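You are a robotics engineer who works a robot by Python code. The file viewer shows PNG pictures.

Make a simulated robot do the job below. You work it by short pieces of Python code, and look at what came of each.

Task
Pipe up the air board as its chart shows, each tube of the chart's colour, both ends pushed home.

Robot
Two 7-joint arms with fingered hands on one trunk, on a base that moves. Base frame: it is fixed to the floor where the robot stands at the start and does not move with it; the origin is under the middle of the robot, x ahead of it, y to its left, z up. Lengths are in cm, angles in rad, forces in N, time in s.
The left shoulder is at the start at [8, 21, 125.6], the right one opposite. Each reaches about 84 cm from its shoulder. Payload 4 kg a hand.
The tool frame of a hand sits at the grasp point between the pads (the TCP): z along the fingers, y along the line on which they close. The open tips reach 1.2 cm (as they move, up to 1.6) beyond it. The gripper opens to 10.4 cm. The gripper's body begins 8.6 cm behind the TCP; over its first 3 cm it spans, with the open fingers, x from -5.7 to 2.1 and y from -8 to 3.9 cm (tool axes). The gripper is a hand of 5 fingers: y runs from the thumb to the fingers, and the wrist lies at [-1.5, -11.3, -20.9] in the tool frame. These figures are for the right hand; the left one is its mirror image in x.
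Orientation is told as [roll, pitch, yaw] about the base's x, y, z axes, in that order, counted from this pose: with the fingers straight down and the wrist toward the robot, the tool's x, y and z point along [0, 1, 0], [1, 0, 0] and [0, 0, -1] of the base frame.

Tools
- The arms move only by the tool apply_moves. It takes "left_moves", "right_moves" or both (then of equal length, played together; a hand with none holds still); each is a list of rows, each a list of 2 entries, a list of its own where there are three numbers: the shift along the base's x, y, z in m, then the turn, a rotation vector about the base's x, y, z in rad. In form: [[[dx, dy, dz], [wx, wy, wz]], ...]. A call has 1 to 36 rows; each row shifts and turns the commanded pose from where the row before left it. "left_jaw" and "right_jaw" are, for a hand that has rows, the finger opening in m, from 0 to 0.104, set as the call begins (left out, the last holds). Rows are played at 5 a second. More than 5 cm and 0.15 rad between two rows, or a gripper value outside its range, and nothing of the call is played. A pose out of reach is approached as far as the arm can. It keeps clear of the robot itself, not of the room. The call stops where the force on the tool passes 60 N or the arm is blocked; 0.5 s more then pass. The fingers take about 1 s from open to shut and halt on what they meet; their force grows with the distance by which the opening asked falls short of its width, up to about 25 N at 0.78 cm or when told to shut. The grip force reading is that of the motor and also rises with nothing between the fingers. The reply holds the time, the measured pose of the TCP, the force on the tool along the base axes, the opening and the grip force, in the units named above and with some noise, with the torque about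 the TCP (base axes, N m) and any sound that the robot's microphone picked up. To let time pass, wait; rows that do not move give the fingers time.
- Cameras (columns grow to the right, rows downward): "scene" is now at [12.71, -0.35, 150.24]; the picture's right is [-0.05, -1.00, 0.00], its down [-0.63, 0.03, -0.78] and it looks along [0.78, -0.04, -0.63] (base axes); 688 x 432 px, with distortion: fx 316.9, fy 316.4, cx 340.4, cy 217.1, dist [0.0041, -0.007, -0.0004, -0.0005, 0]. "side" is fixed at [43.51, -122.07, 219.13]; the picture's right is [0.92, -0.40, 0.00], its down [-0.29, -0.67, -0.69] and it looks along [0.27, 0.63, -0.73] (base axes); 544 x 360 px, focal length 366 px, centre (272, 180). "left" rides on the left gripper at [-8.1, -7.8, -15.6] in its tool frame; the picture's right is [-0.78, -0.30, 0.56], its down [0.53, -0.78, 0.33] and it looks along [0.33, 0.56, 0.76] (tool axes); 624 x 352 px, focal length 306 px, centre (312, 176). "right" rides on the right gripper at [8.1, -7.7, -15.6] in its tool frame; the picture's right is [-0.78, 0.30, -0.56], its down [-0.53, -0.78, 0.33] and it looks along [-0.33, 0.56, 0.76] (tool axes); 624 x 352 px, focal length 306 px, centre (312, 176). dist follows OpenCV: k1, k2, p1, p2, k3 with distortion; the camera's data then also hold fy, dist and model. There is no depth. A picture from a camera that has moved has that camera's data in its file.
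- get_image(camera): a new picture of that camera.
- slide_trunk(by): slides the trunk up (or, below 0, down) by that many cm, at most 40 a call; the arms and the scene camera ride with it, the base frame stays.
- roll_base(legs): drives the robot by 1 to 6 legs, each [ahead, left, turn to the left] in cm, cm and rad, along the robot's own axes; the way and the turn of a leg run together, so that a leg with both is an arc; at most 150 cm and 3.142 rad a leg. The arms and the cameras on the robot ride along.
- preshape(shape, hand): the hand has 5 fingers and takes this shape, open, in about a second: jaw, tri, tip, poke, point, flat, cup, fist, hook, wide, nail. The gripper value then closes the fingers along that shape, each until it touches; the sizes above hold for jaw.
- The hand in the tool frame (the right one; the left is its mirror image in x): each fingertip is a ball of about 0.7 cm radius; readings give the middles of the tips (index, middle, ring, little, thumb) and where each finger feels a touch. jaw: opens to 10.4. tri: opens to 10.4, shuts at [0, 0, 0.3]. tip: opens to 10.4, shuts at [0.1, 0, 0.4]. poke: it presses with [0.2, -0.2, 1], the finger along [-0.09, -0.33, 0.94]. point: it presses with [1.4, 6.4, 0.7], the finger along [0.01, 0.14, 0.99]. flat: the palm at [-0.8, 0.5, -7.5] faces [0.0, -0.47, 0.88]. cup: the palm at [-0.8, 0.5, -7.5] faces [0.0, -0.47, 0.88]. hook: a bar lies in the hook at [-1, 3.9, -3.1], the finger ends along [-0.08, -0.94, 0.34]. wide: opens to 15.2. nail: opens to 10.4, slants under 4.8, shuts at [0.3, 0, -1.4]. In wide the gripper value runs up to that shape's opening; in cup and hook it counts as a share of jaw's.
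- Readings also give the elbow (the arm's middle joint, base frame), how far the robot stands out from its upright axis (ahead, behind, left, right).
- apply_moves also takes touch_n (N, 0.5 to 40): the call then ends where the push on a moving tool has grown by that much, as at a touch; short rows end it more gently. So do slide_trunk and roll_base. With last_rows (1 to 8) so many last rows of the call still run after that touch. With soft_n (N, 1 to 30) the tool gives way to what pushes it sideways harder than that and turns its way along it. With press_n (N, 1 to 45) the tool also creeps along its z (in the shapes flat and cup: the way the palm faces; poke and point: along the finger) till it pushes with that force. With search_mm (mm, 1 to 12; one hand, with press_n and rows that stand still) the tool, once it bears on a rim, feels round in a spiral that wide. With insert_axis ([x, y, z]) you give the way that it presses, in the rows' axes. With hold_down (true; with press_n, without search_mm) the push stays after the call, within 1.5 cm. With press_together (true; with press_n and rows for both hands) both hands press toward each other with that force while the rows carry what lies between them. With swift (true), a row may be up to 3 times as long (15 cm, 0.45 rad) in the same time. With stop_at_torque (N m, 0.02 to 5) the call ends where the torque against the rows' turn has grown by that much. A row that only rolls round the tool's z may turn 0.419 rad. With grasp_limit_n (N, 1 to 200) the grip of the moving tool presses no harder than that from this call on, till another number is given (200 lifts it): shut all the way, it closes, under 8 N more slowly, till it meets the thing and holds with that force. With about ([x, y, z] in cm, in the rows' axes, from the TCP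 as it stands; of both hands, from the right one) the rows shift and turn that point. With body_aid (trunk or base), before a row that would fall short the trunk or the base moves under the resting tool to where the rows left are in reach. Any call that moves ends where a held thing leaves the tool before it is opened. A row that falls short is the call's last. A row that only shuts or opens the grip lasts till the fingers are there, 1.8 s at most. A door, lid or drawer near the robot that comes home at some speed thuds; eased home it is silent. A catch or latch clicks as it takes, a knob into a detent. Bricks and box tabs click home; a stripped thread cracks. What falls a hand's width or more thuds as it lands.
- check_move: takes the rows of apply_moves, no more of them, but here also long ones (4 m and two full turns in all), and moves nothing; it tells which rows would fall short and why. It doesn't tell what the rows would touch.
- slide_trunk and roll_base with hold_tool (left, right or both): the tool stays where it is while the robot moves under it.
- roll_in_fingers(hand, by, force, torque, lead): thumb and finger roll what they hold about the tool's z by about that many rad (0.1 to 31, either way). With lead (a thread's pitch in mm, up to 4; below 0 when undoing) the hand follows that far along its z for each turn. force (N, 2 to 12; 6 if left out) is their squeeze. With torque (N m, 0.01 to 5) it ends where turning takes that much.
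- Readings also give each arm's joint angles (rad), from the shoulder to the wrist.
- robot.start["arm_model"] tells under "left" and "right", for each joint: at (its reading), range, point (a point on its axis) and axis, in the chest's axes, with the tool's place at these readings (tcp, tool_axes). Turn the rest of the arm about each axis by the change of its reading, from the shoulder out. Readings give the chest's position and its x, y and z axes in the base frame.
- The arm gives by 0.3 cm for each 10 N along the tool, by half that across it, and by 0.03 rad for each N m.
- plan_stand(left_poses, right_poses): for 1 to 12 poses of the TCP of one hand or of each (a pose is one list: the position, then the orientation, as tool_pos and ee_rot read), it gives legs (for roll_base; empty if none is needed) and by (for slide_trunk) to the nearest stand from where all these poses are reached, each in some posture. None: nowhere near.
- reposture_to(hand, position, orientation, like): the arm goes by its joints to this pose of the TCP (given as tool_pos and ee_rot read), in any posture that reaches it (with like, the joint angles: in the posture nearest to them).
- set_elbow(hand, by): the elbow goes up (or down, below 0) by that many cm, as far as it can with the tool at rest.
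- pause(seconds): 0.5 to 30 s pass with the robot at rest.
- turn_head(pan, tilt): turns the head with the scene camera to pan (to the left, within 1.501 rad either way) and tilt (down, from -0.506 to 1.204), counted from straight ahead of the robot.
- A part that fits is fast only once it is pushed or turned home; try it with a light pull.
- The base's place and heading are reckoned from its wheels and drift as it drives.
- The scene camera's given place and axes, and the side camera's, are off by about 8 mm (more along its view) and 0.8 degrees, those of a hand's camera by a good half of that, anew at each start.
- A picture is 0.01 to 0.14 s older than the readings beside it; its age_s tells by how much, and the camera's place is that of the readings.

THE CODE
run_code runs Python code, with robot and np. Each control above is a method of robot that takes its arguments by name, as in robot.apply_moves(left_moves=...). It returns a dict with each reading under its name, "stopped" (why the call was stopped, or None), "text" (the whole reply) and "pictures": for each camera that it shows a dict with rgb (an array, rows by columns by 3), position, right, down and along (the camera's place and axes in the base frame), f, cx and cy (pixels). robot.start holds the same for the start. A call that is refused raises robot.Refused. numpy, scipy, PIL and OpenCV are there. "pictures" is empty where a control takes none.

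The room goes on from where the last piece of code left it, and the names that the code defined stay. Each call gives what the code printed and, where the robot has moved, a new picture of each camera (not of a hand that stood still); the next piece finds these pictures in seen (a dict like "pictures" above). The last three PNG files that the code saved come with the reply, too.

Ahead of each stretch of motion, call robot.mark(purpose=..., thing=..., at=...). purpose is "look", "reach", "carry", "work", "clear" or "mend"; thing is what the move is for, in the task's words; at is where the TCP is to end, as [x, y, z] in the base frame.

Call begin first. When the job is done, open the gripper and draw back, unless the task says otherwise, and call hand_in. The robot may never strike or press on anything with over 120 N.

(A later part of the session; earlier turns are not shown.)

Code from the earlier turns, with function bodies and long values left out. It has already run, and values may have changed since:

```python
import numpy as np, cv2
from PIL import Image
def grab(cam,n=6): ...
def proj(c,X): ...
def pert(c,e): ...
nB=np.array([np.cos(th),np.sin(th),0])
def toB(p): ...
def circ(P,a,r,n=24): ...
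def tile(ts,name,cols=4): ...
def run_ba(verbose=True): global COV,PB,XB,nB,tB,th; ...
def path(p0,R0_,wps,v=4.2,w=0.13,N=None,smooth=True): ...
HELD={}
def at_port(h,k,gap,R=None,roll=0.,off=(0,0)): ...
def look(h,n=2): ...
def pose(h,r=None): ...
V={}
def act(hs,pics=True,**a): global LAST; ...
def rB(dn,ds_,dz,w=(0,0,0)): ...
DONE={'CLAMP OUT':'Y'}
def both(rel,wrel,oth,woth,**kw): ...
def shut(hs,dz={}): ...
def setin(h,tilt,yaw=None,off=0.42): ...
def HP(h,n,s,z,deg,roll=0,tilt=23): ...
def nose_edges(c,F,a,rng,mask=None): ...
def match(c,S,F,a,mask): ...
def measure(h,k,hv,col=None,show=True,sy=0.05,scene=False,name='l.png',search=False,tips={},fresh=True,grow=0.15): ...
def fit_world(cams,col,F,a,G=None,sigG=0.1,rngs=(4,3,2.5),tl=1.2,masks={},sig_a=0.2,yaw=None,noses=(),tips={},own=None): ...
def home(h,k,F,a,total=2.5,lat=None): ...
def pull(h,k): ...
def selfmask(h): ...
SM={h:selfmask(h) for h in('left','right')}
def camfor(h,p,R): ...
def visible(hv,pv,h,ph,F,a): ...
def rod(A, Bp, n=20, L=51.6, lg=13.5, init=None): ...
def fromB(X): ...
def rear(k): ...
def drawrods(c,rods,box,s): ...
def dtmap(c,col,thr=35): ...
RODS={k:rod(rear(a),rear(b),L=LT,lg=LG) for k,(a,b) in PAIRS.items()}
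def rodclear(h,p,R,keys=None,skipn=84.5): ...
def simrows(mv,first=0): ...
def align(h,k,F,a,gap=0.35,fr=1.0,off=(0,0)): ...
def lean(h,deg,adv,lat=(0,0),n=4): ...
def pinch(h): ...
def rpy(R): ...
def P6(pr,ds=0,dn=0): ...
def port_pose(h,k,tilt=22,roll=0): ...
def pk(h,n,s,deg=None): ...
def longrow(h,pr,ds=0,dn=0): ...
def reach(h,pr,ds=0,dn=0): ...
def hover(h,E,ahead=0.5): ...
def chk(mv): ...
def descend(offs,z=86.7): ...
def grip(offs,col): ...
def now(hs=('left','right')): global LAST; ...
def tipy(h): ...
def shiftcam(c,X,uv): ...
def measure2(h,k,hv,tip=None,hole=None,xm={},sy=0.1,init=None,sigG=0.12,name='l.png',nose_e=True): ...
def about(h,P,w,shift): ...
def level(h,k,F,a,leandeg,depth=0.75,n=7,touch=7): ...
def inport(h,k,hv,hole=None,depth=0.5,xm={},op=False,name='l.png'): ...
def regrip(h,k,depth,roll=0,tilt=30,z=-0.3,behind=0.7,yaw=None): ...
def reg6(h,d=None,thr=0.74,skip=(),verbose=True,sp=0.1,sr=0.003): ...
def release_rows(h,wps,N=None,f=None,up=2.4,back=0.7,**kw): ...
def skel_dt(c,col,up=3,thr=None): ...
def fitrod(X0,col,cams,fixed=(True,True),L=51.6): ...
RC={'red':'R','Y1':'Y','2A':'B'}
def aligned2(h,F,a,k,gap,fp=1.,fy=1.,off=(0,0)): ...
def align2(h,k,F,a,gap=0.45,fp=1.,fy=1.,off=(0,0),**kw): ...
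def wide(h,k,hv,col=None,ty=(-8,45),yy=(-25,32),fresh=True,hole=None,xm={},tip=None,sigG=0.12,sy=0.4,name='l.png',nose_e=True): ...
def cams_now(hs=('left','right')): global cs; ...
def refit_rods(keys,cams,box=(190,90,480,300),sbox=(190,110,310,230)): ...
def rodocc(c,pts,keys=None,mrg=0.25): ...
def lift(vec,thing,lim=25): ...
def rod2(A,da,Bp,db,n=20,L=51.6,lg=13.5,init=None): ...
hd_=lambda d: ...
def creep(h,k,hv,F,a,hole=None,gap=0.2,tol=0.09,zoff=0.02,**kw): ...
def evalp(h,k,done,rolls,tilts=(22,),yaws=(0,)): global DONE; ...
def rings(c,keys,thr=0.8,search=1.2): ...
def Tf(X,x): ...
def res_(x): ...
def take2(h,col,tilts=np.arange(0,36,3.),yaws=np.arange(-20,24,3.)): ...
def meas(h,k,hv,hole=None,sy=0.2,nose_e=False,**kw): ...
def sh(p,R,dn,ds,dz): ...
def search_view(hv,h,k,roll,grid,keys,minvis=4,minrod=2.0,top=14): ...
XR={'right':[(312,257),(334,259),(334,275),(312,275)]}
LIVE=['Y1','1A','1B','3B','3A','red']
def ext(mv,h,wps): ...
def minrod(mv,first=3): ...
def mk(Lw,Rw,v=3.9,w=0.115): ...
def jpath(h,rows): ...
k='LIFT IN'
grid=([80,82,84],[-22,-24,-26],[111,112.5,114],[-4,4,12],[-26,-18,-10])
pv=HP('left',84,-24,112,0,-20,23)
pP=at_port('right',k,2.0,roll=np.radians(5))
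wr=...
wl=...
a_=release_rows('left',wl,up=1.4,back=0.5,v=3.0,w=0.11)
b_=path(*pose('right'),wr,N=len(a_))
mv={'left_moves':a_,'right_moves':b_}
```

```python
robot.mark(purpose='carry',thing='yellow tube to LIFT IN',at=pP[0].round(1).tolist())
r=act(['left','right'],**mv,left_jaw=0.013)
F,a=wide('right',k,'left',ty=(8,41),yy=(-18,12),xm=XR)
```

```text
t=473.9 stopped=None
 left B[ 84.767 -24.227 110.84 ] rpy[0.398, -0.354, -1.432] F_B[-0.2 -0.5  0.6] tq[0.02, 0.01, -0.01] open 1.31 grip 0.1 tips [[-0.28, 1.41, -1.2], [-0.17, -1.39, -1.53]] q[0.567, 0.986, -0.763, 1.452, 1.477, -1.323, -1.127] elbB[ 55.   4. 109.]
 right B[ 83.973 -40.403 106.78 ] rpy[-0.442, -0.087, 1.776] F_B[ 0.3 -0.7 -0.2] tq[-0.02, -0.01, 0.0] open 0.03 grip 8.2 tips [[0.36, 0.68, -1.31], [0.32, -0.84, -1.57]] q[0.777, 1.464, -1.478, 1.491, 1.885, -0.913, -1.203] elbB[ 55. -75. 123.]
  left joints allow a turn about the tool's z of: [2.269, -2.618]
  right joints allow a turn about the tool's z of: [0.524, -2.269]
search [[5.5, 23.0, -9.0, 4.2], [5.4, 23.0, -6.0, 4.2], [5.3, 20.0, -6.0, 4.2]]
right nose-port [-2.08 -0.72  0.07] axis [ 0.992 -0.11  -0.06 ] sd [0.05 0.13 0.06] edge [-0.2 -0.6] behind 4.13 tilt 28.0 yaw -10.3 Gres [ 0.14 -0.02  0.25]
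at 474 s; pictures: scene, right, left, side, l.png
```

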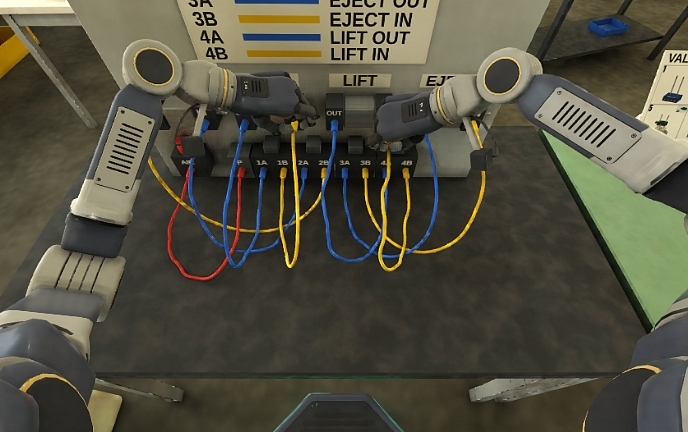

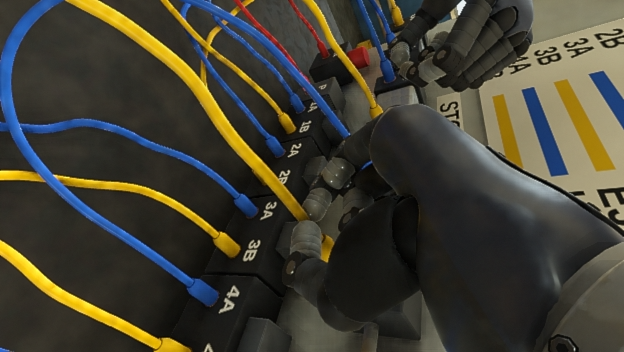

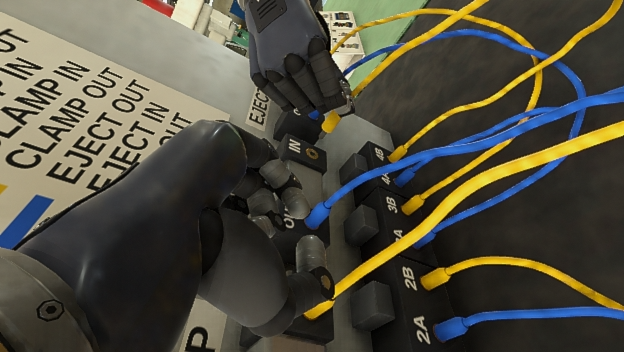

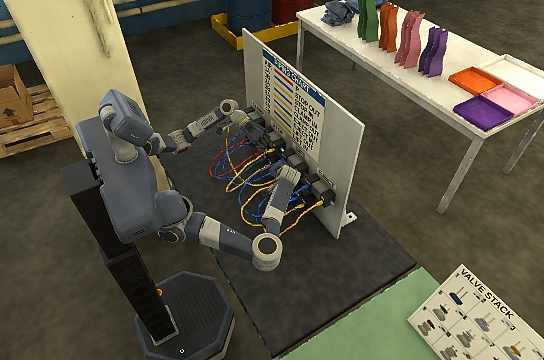

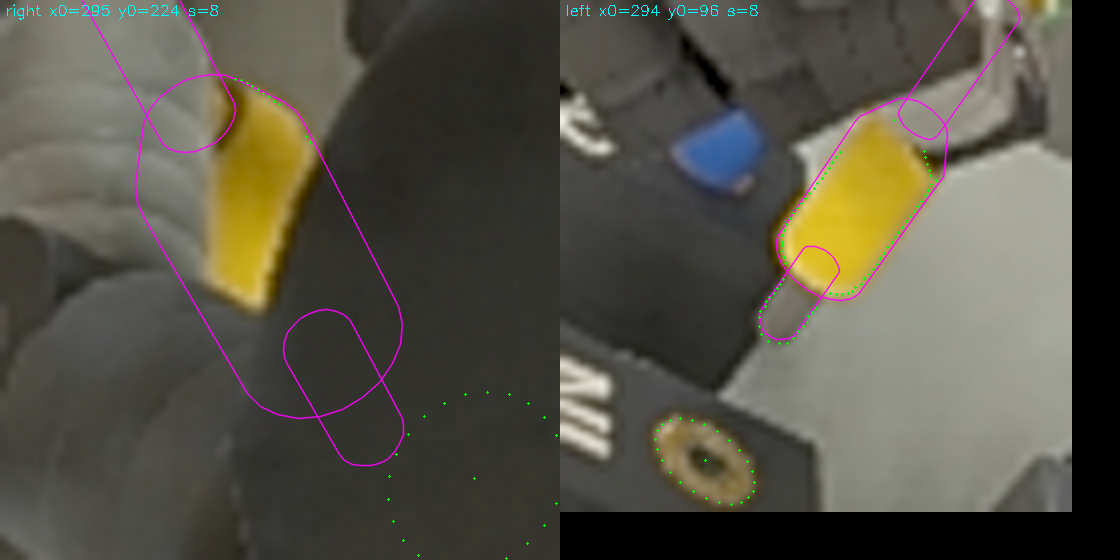

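```python
align2('right',k,F,a,gap=0.7,fp=0.4,fy=0.15,off=(-0.3,0.05),grasp_limit_n=25)
F,a=wide('right',k,'left',ty=(14,38),yy=(-18,8),xm=XR)
```

```text
axis after [ 0.995 -0.094 -0.036] clear at home [ 9.6 38.9 39.6  8.3  1.9  6.1]
t=475.2 stopped=None
 right B[ 85.116 -40.028 106.48 ] rpy[-0.464, -0.086, 1.797] F_B[0.6 0.3 0.7] tq[-0.03, 0.03, 0.0] open 0.02 grip 11.6 tips [[0.48, 0.71, -1.3], [0.39, -0.93, -1.32]] q[0.744, 1.447, -1.468, 1.442, 1.881, -0.915, -1.251] elbB[ 56. -74. 122.]
  right joints allow a turn about the tool's z of: [0.524, -2.269]
search [[6.0, 26.0, -3.0, 4.2], [5.9, 26.0, -6.0, 4.2], [5.8, 26.0, 0.0, 4.2]]
right nose-port [-0.98  0.37 -0.35] axis [ 0.997  0.033 -0.07 ] sd [0.05 0.14 0.06] edge [-0.2 -0.3] behind 3.98 tilt 30.5 yaw -3.3 Gres [0.12 0.08 0.21]
at 475 s; pictures: scene, right, side, l.png
```

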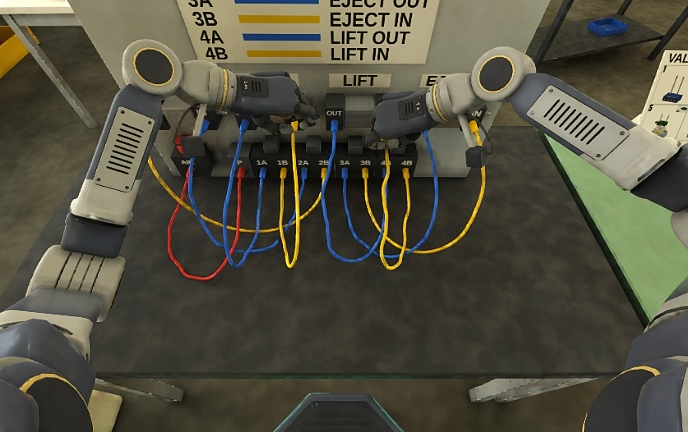

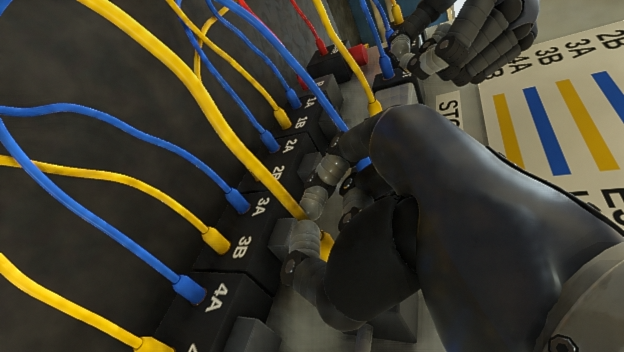

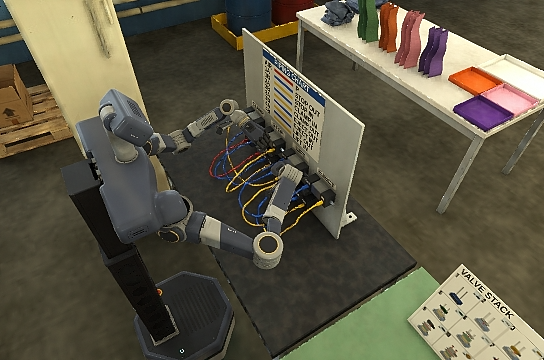

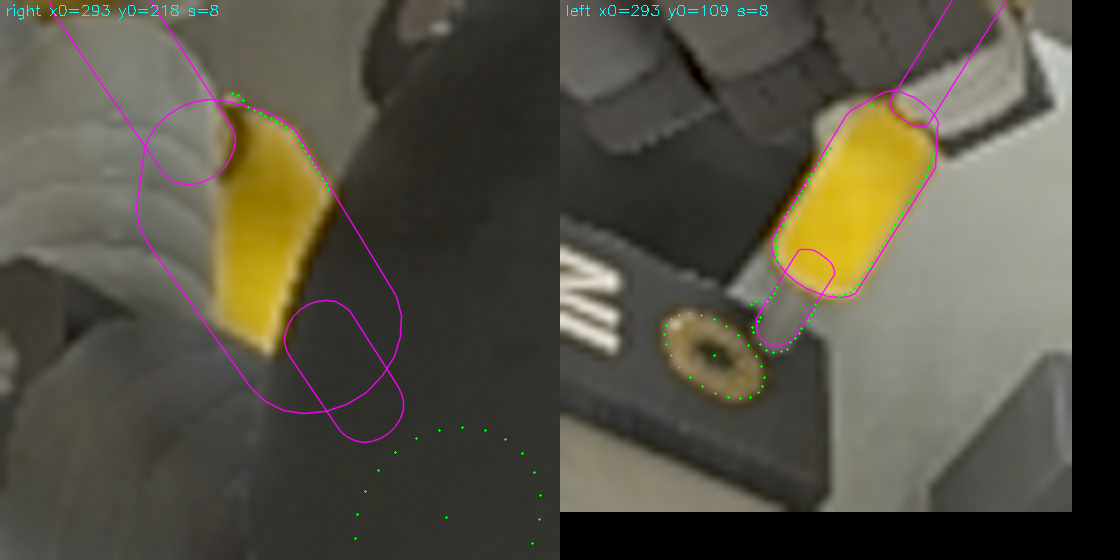

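```python
reg6('right',skip=(k,));reg6('left')
pA,RA,an=aligned2('right',F,a,k,0.42,0.4,0.4,off=(0.05,0));print(toB(an))
robot.mark(purpose='carry',thing='yellow tube to LIFT IN',at=pA.round(1).tolist())
r=act(['right'],right_moves=path(*pose('right'),[(pA,RA)],v=0.6,w=0.045))
F,a=meas('right',k,'left',sy=0.2,nose_e=True,xm=XR)
reg6('right',skip=(k,));reg6('left')
```

```text
right reg 0 rings 11 plugs dB [ 0.11  0.02 -0.  ] mrad [ 0.9 -1.5  0.4]
left reg 1 rings 5 plugs dB [ 0.02  0.04 -0.02] mrad [ 1.8 -0.7  0.1]
[ 0.999  0.02  -0.042]
t=476.0 stopped=None
 right B[ 85.825 -40.299 106.75 ] rpy[-0.489, -0.083, 1.788] F_B[ 0.6 -0.4 -1.1] tq[0.03, -0.05, -0.04] open 0.02 grip 11.3 tips [[0.48, 0.71, -1.3], [0.39, -0.93, -1.32]] q[0.745, 1.443, -1.463, 1.438, 1.866, -0.899, -1.258] elbB[ 56. -74. 122.]
  right joints allow a turn about the tool's z of: [0.524, -2.269]
right nose-port [-0.3   0.18  0.04] axis [ 0.999  0.031 -0.037] sd [0.05 0.13 0.06] edge [-0.2 -0.2] behind 4.03 tilt 30.1 yaw -2.9 Gres [0.1  0.08 0.18]
right reg 0 rings 11 plugs dB [0.07 0.04 0.  ] mrad [ 2.3 -0.8  0.3]
left reg 1 rings 5 plugs dB [ 0.01  0.05 -0.01] mrad [ 1.8 -0.7  0.1]
at 476 s; pictures: scene, right, side, l.png
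```

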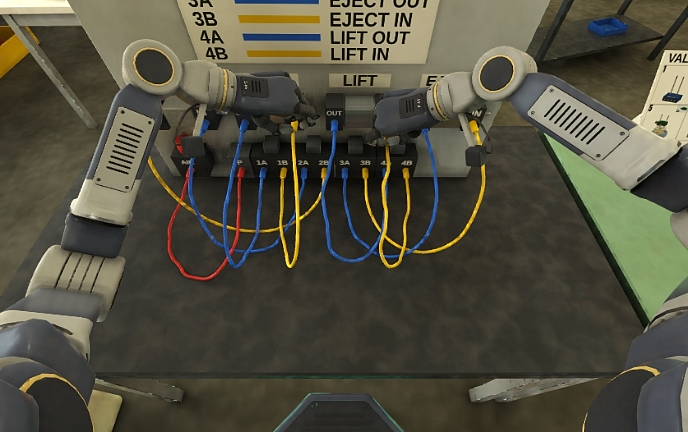

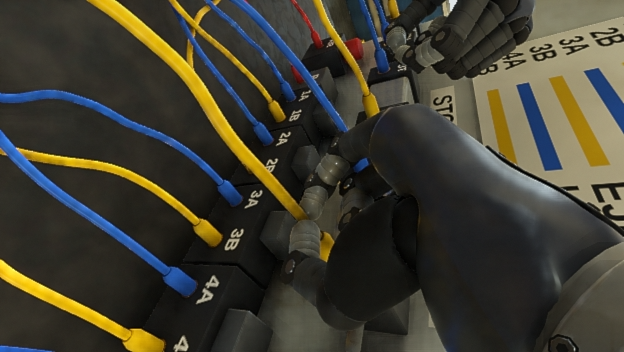

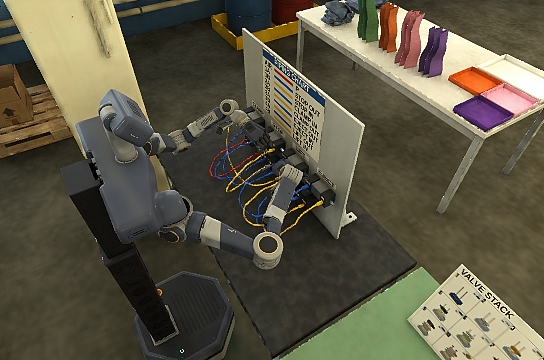

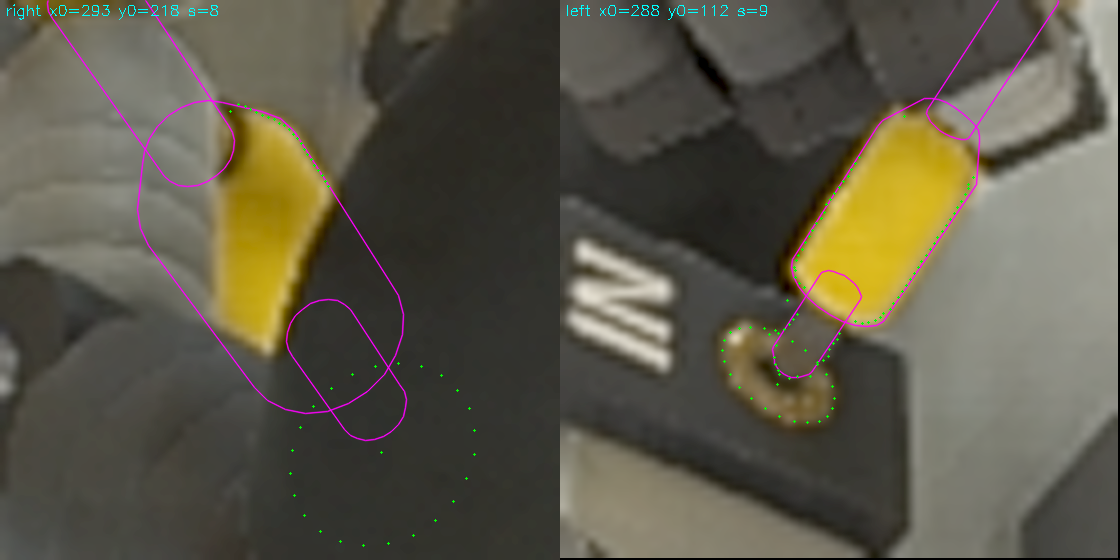

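```python
p,R=pose('right')
robot.mark(purpose='work',thing='yellow tube into LIFT IN',at=(p+nB*1.7).round(1).tolist())
r=act(['right'],right_moves=[rB(0.1,-0.12,0.0)]+[rB(0.21,0,0)]*4,touch_n=3.5)
F,a=meas('right',k,'left',sy=0.2,xm=XR)
```

```text
t=477.5 stopped=None
 right B[ 86.465 -40.49  106.88 ] rpy[-0.489, -0.083, 1.788] F_B[-2.5  0.3  0.3] tq[-0.04, -0.07, 0.01] open 0.02 grip 17.0 tips [[0.57, 0.76, -1.27], [0.38, -0.84, -1.49]] q[0.73, 1.44, -1.45, 1.401, 1.874, -0.915, -1.283] elbB[ 56. -74. 122.]
  right joints allow a turn about the tool's z of: [0.524, -2.269]
right nose-port [ 0.34 -0.05  0.08] axis [ 0.999  0.02  -0.044] sd [0.05 0.14 0.07] edge [-0.2 -0.2] behind 3.95 tilt 30.4 yaw -3.6 Gres [0.11 0.02 0.2 ]
at 478 s; pictures: scene, right, side, l.png
```

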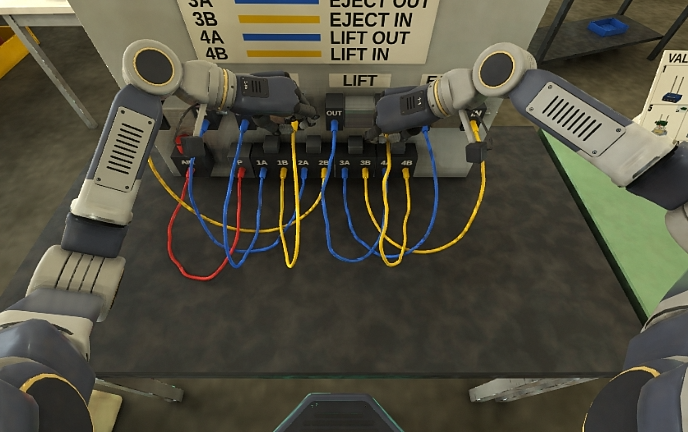

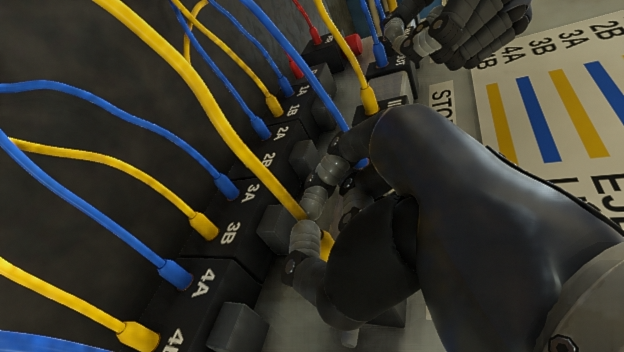

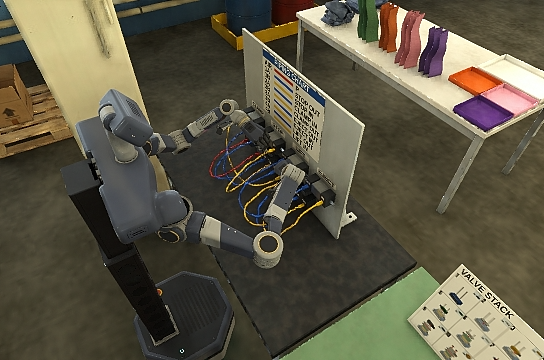

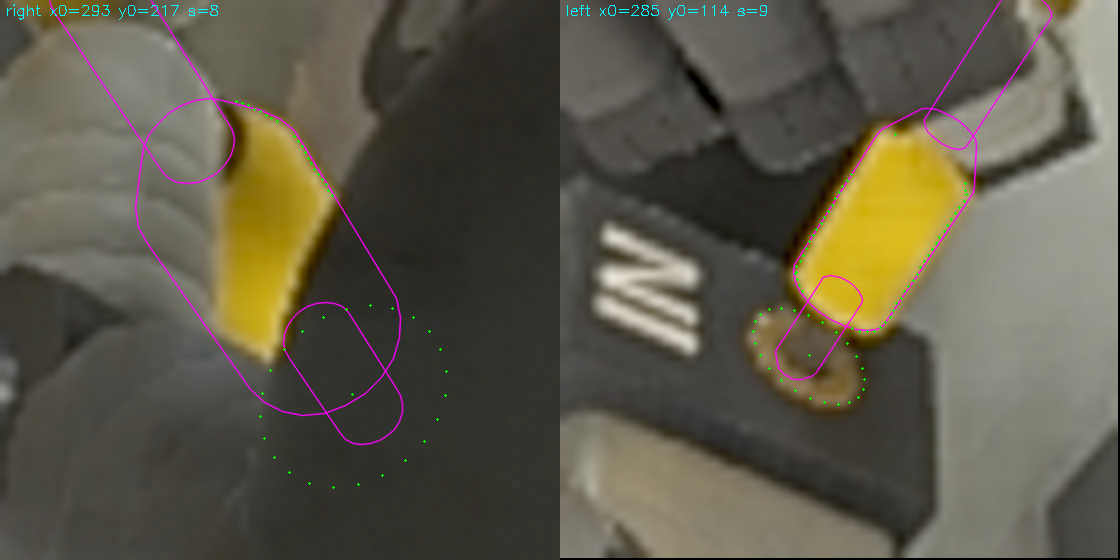

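```python
ok=home('right',k,F,a,lat=(0.05,-0.12));print(ok)
if ok:
    pull('right',k)
F,a,M=inport('right',k,'left',depth=1.3 if ok else 0.7,xm=XR)
```

```text
t=480.2 stopped=None
 right B[ 88.268 -40.087 106.58 ] rpy[-0.486, -0.083, 1.798] F_B[-22.   -0.2  -1.8] tq[0.05, -0.19, -0.06] open 0.24 grip 24.6 tips [[0.39, 0.72, -1.32], [0.29, -0.78, -1.54]] q[0.663, 1.431, -1.442, 1.285, 1.902, -0.937, -1.349] elbB[ 57. -72. 122.]
  left_mean force: [0.08, 0.37, -0.45]
  right_mean force: [-21.74, -3.59, -1.63]
  right joints allow a turn about the tool's z of: [0.524, -2.094]
  heard: snap
True
t=481.5 stopped=None
 right B[ 87.393 -40.499 106.65 ] rpy[-0.491, -0.084, 1.788] F_B[3.5 1.8 0. ] tq[-0.06, 0.0, 0.0] open 0.00 grip 24.9 tips [[0.37, 0.72, -1.27], [0.34, -0.75, -1.47]] q[0.71, 1.429, -1.445, 1.368, 1.871, -0.918, -1.302] elbB[ 57. -74. 122.]
  left_mean force: [-0.18, -0.15, -0.13]
  right_mean force: [2.54, 2.09, -1.11]
  right joints allow a turn about the tool's z of: [0.524, -2.269]
right depth 1.65 axis [ 0.986 -0.146 -0.086] rear [-2.41  0.16  0.17] tips mid [-4.25  0.07  0.16] edge [-0.2 -0.2]
at 482 s; pictures: scene, right, side, l.png
```

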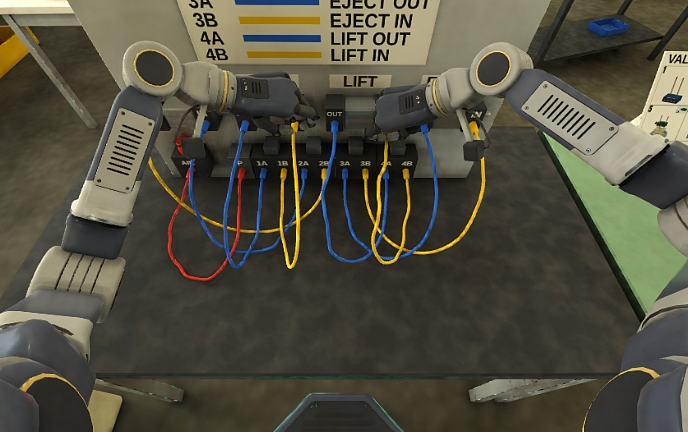

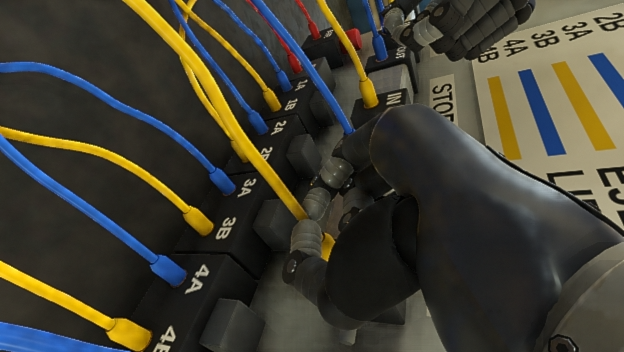

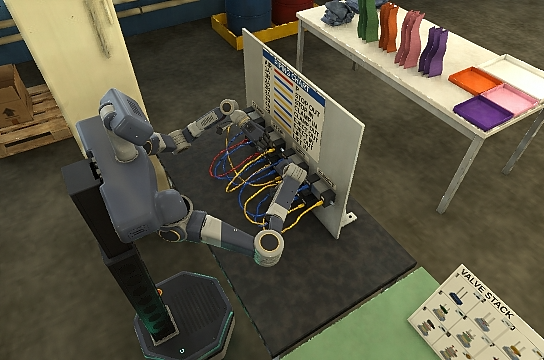

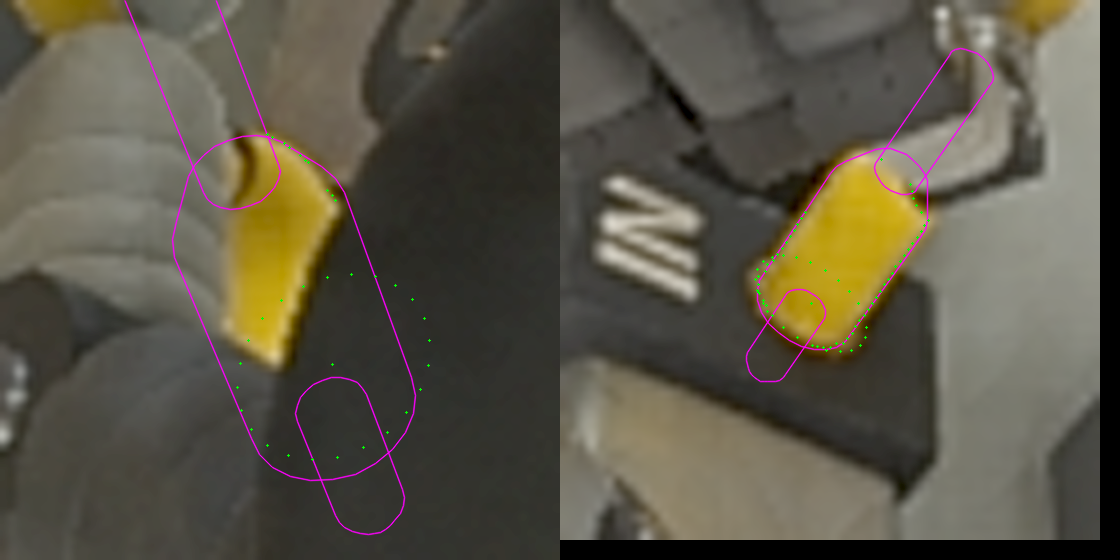

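```python
DONE['LIFT IN']='Y'
def seat(h,c,keys,r=22,s=6):
    ims=[];H_,W_=c['rgb'].shape[:2]
    for q in keys:
        P=PB['ports'][q];z=(P-c['position'])@c['along']
        if z<5: continue
        uv=proj(c,P-nB*1.0)[0];rr=int(np.clip(2.6*c['f']/z,9,40))
        if not(rr*0.6<uv[0]<W_-rr*0.6 and rr*0.6<uv[1]<H_-rr*0.6): continue
        if h in SM and SM[h][int(uv[1]),int(uv[0])]: continue
        big=cv2.copyMakeBorder(c['rgb'],50,50,50,50,cv2.BORDER_CONSTANT);x0=int(uv[0])-rr;y0=int(uv[1])-rr;sc=260/(2*rr)
        im=cv2.resize(big[y0+50:y0+50+2*rr,x0+50:x0+50+2*rr],(260,260),interpolation=cv2.INTER_CUBIC)
        im=np.ascontiguousarray(np.clip(255*(im/255.)**(1/1.5),0,255).astype(np.uint8))
        for u,v in proj(c,np.vstack([circ(P,nB,0.83,16),circ(P-nB*2.2,nB,0.69,16)])): cv2.circle(im,(int((u-x0+.5)*sc),int((v-y0+.5)*sc)),1,(0,255,0),-1)
        cv2.putText(im,h[0]+' '+q,(4,16),cv2.FONT_HERSHEY_SIMPLEX,0.55,(0,255,255),1);ims.append(im)
    return ims
ims=[]
for h in('right','left'):
    V[h]=look(h,5);ims+=seat(h,reg6(h),list(PB['ports']))
tile(ims,'seat.png',cols=6)
```

```text
right reg 0 rings 11 plugs dB [ 0.01 -0.03  0.  ] mrad [ 2.  -0.5  0.5]
left reg 0 rings 7 plugs dB [ 0.    0.01 -0.  ] mrad [ 2.8 -0.4 -0.5]
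at 482 s; pictures: seat.png
```

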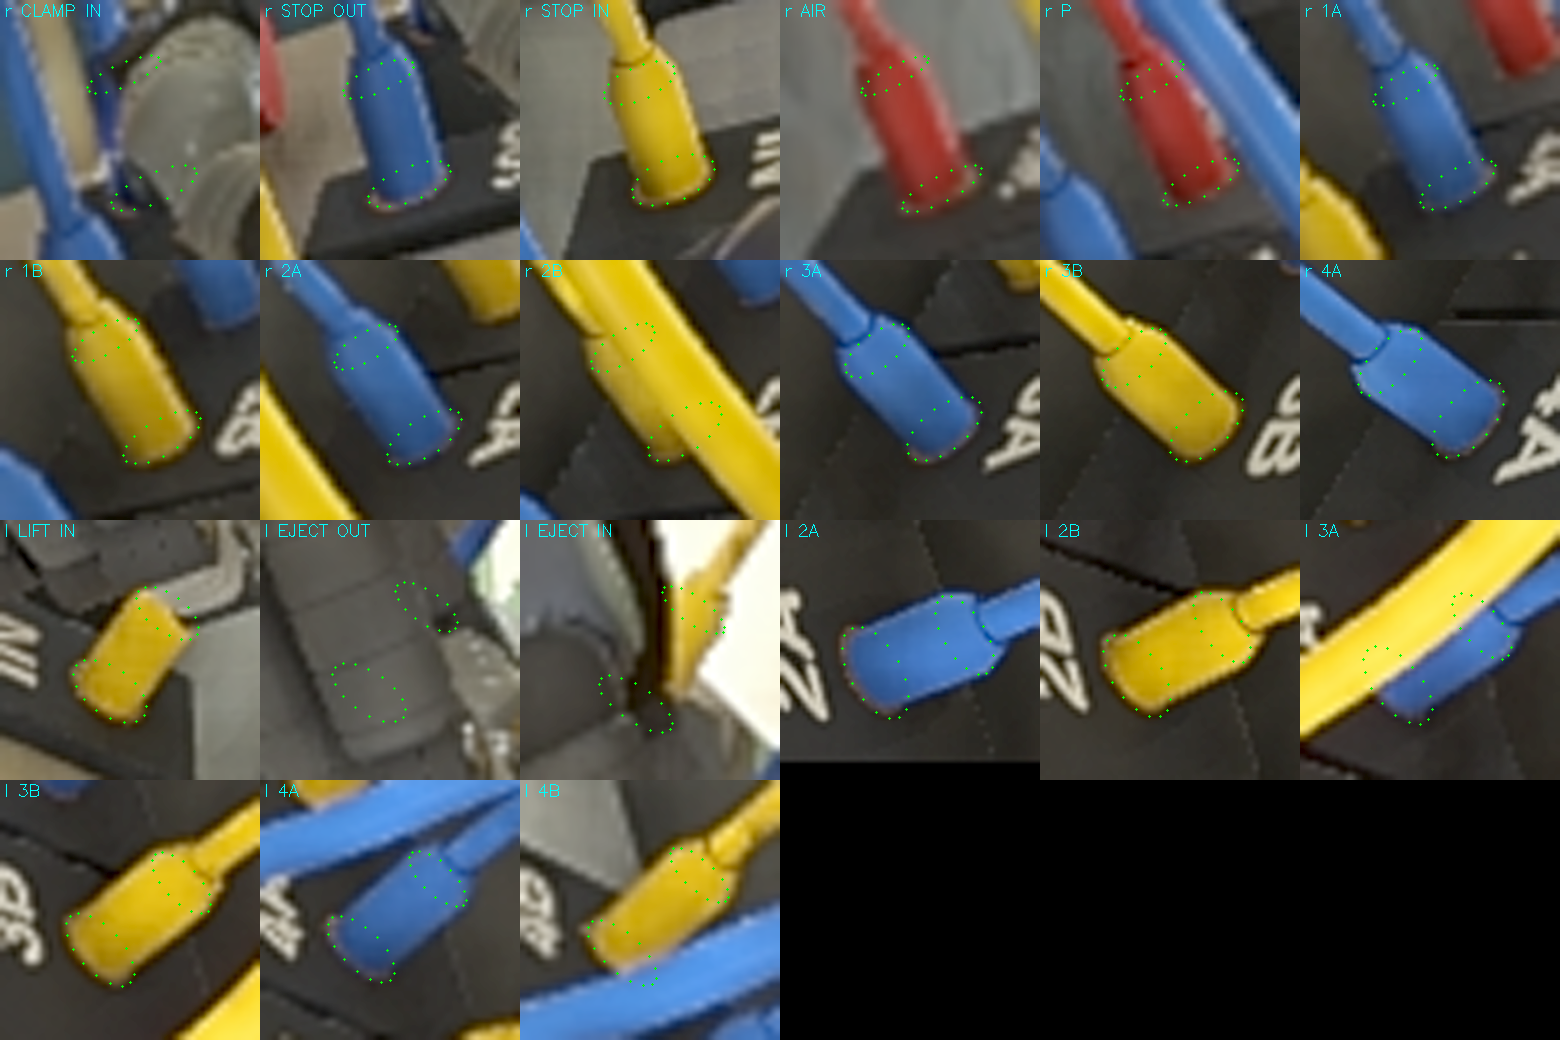

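```python
RODS['4B']=rod2(rear('LIFT IN'),[1,0,0],rear('4B'),[1,0,0]);RC['4B']='Y'
if '4B' not in LIVE: LIVE.append('4B')
C=cams_now();RODS['4B']=fitrod(RODS['4B'],'Y',C)
wr=[HP('right',80,-46,113,-3,5,24),HP('right',68,-64,112,-15,5,24)]
wl=[HP('left',79,-17,114,5,-16,23),HP('left',68,2,113,15,-8,23)]
mv=both('right',wr,'left',wl,v=3.6,w=0.11)
simrows(mv,first=3)
```

```text
scene no ports
right board 1.7 table 20.9 plugs 0.6 rods {'Y1': (20.6, 3), '1A': (25.7, 3), '1B': (15.9, 3), '3B': (10.5, 8), '3A': (5.6, 3), 'red': (34.4, 3), '4A': (9.3, 3), '4B': (3.3, 3)} step 3.8 0.058
left board 6.9 table 25.4 plugs 6.0 rods {'Y1': (16.1, 9), '1A': (7.0, 4), '1B': (8.6, 3), '3B': (28.2, 3), '3A': (25.3, 3), 'red': (20.5, 4), '4A': (13.1, 3), '4B': (21.5, 3)} step 2.7 0.035
hands 11.6; 13 rows: every row is in reach
at 482 s; pictures: scene, side
```

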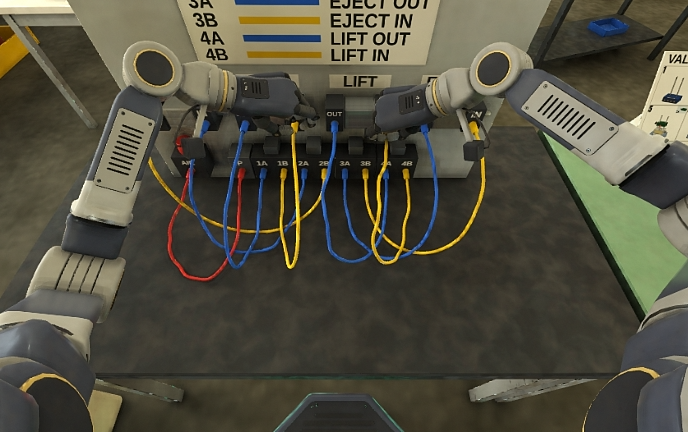

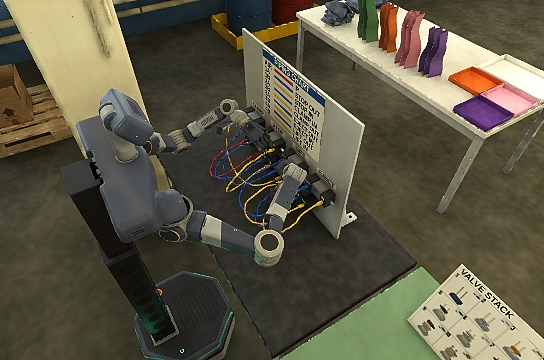

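```python
robot.mark(purpose='clear',thing='air board',at=wr[-1][0].round(1).tolist())
r=act(['left','right'],**mv,right_jaw=0.03,left_jaw=0.03)
S_=grab('scene',8)
Image.fromarray(cv2.resize(S_['rgb'][0:310,110:540],None,fx=3.4,fy=3.4,interpolation=cv2.INTER_CUBIC)).save('s.png')
ims=[]
for h in('left','right'):
    V[h]=look(h,6);ims+=seat(h,reg6(h),list(PB['ports']))
tile(ims,'seat.png',cols=7)
```

```text
t=484.6 stopped=None
 left B[ 68.788   1.663 112.09 ] rpy[0.4, -0.14, -1.18] F_B[0.7 0.5 1.2] tq[0.01, 0.0, 0.01] open 2.91 grip 0.0 tips [[-0.16, 2.18, -1.31], [-0.27, -2.15, -1.48]] q[1.375, 0.963, -0.73, 1.827, 1.663, -1.77, -1.152] elbB[ 39.  13. 107.]
 right B[ 68.549 -63.909 110.96 ] rpy[-0.423, -0.087, 1.451] F_B[-0.   0.6  1.3] tq[0.01, -0.01, -0.02] open 3.09 grip 0.1 tips [[0.14, 2.22, -1.34], [0.2, -2.34, -1.48]] q[1.686, 1.431, -1.306, 1.888, 2.037, -1.204, -1.285] elbB[ 30. -82. 121.]
  left joints allow a turn about the tool's z of: [2.443, -2.094]
  right joints allow a turn about the tool's z of: [2.269, -1.92]
left reg 0 rings 10 plugs dB [-0.03  0.07  0.02] mrad [-0.2 -0.6  0. ]
right reg 0 rings 11 plugs dB [ 0.04  0.06 -0.01] mrad [ 0.3 -0.7  0.2]
at 485 s; pictures: scene, right, left, side, s.png, seat.png
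```

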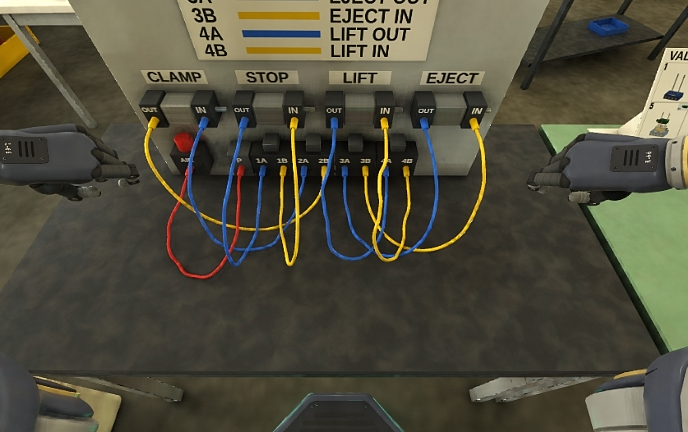

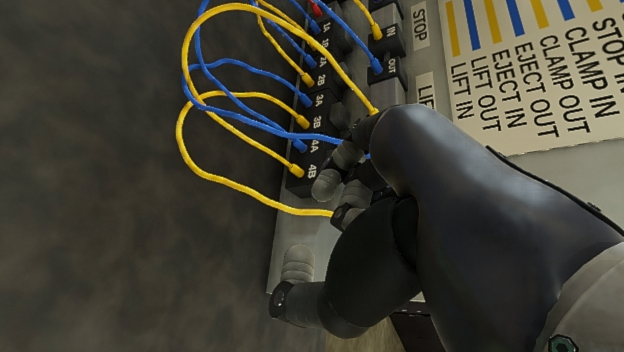

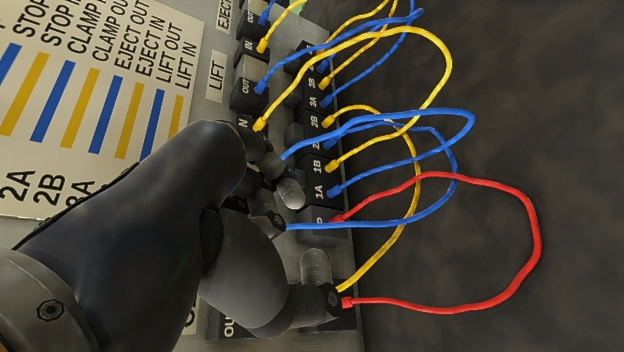

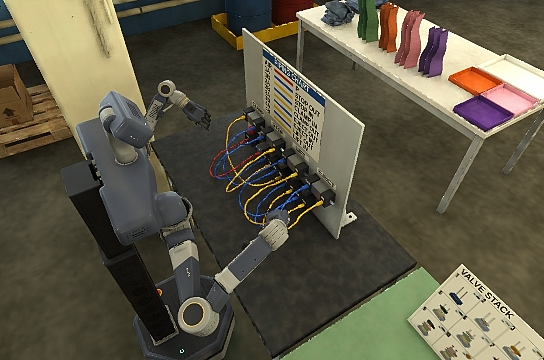

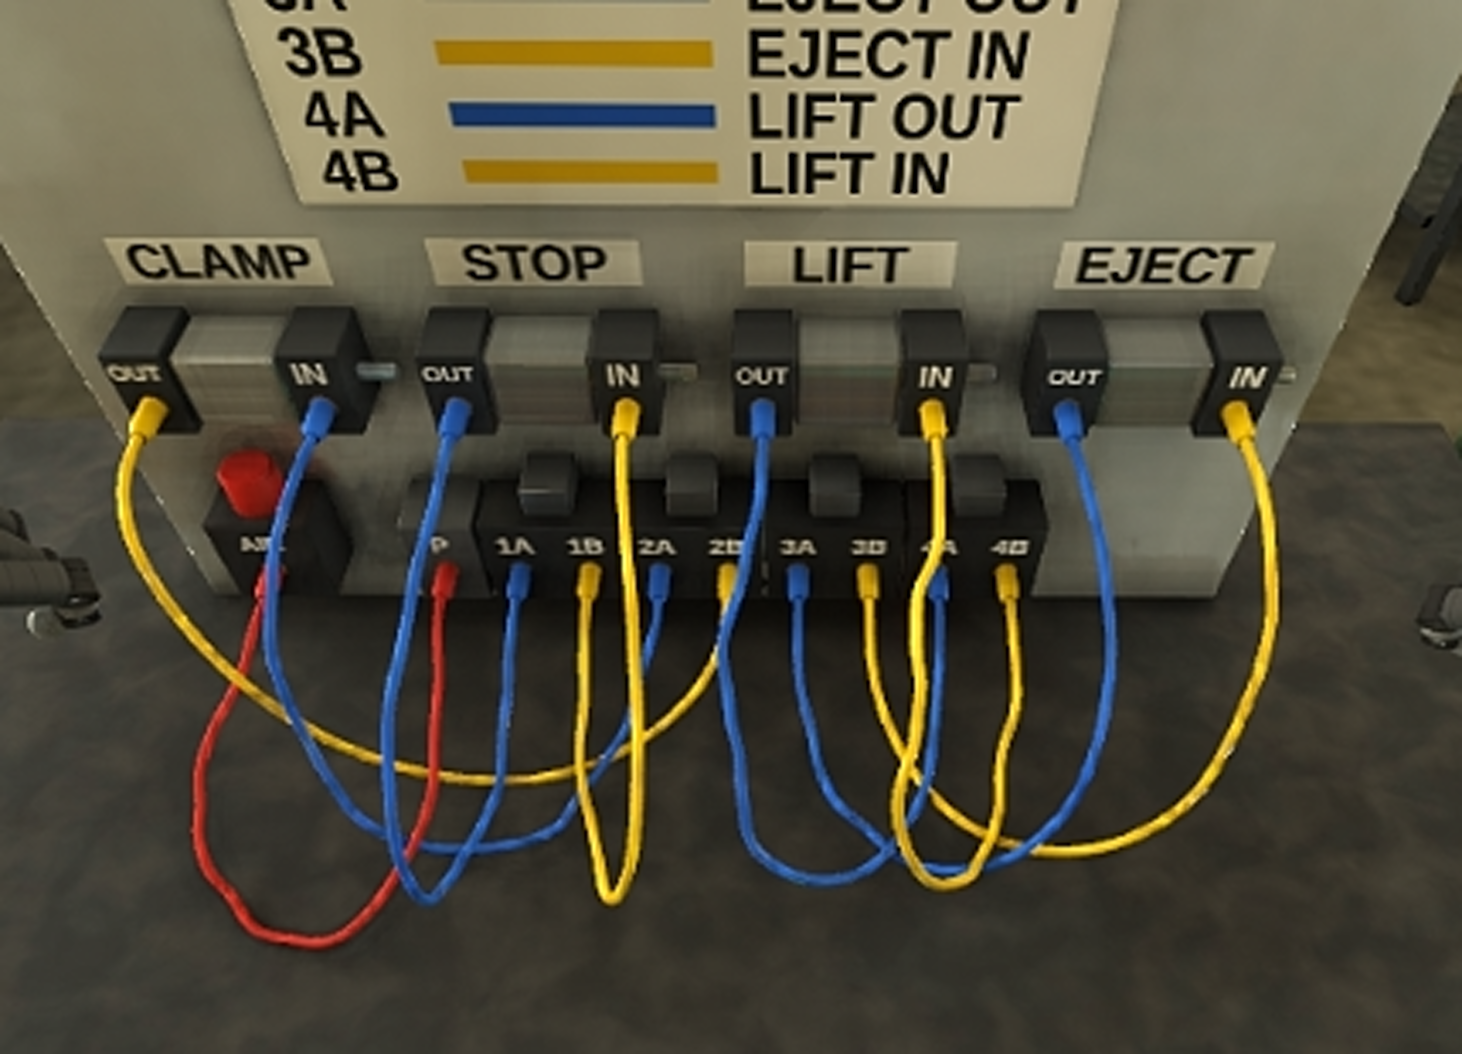

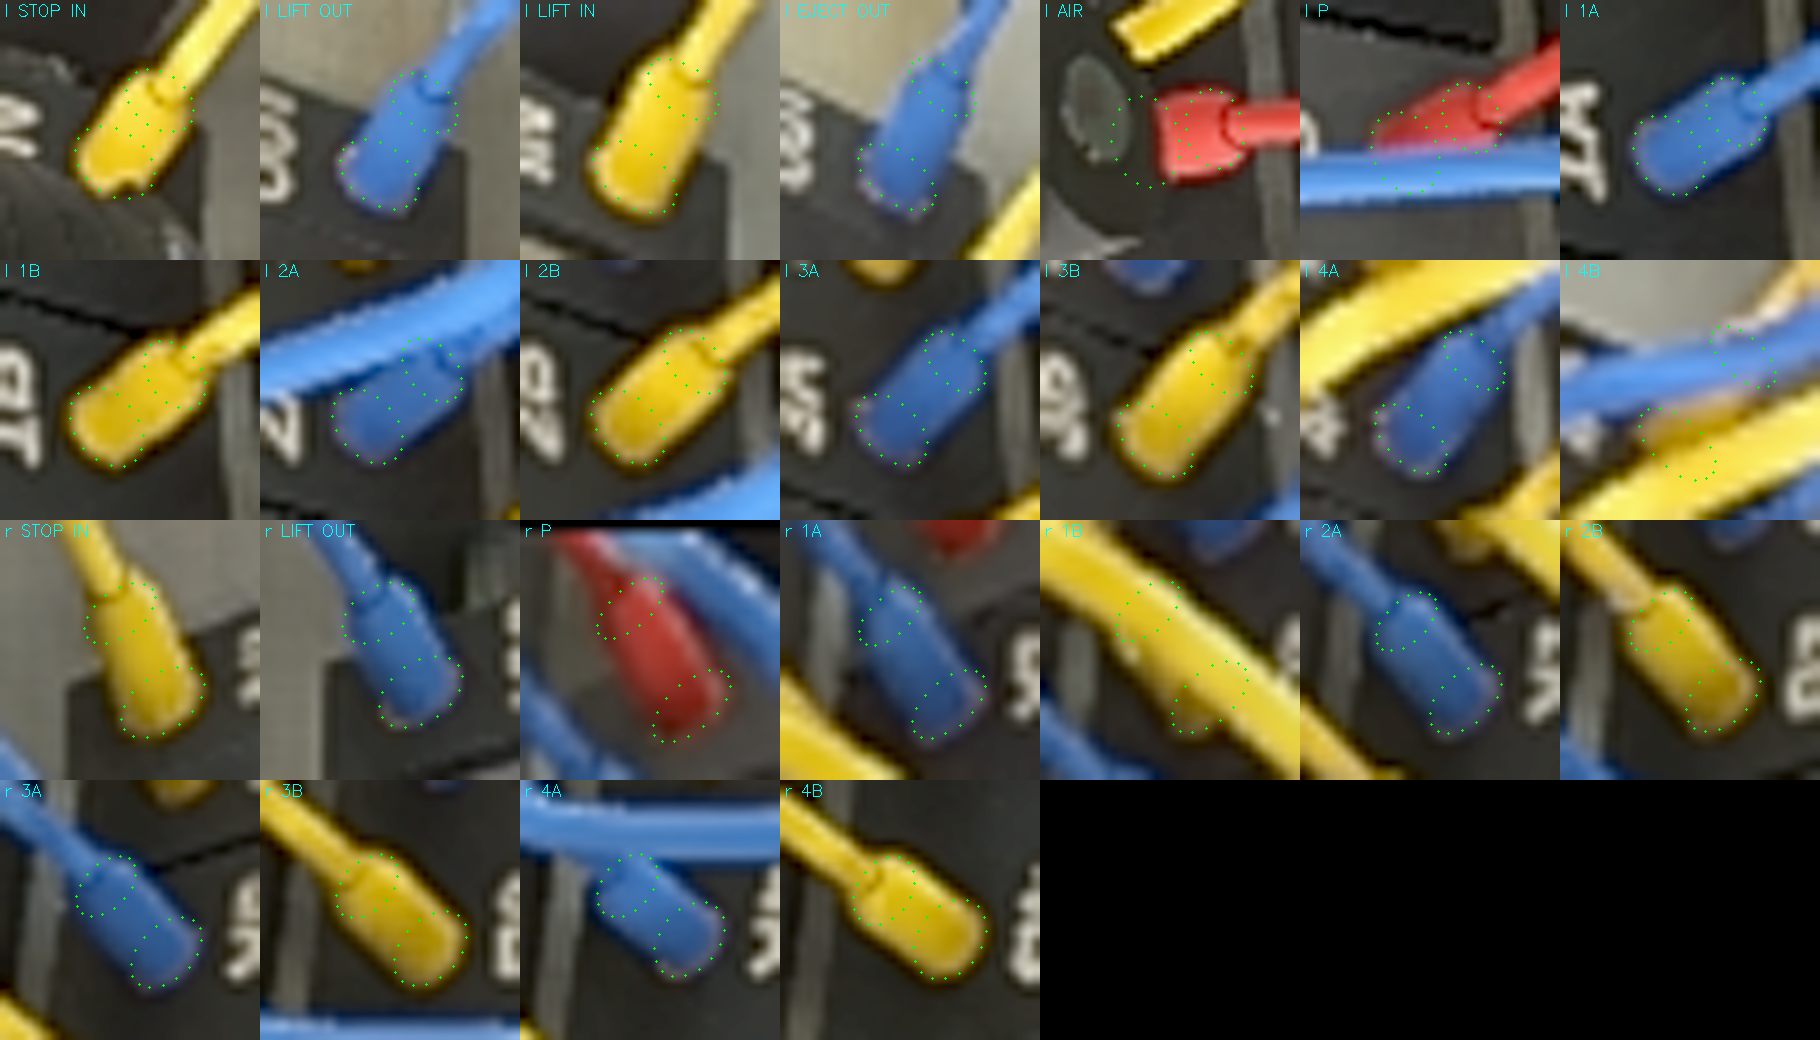

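```python
S_=grab('scene',12);c1=reg6('scene',d=S_,verbose=False);c2=pert(grab('side',12),PB['E']['side'])
ks=['CLAMP OUT','CLAMP IN','STOP OUT','EJECT OUT','EJECT IN','AIR']
tile(seat('head',c1,ks)+seat('fixed',c2,ks),'seat.png',cols=6)
```

```text
scene no ports
at 485 s; pictures: seat.png
```

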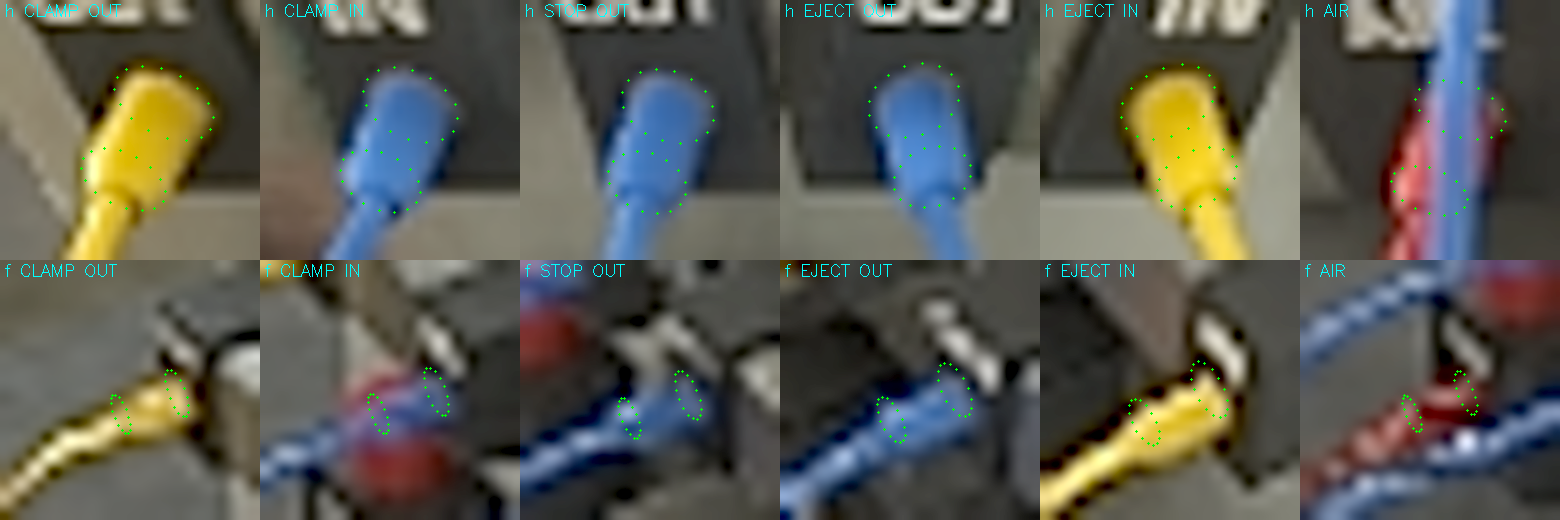

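Request:
hand_in()

```text
Handed in.
```

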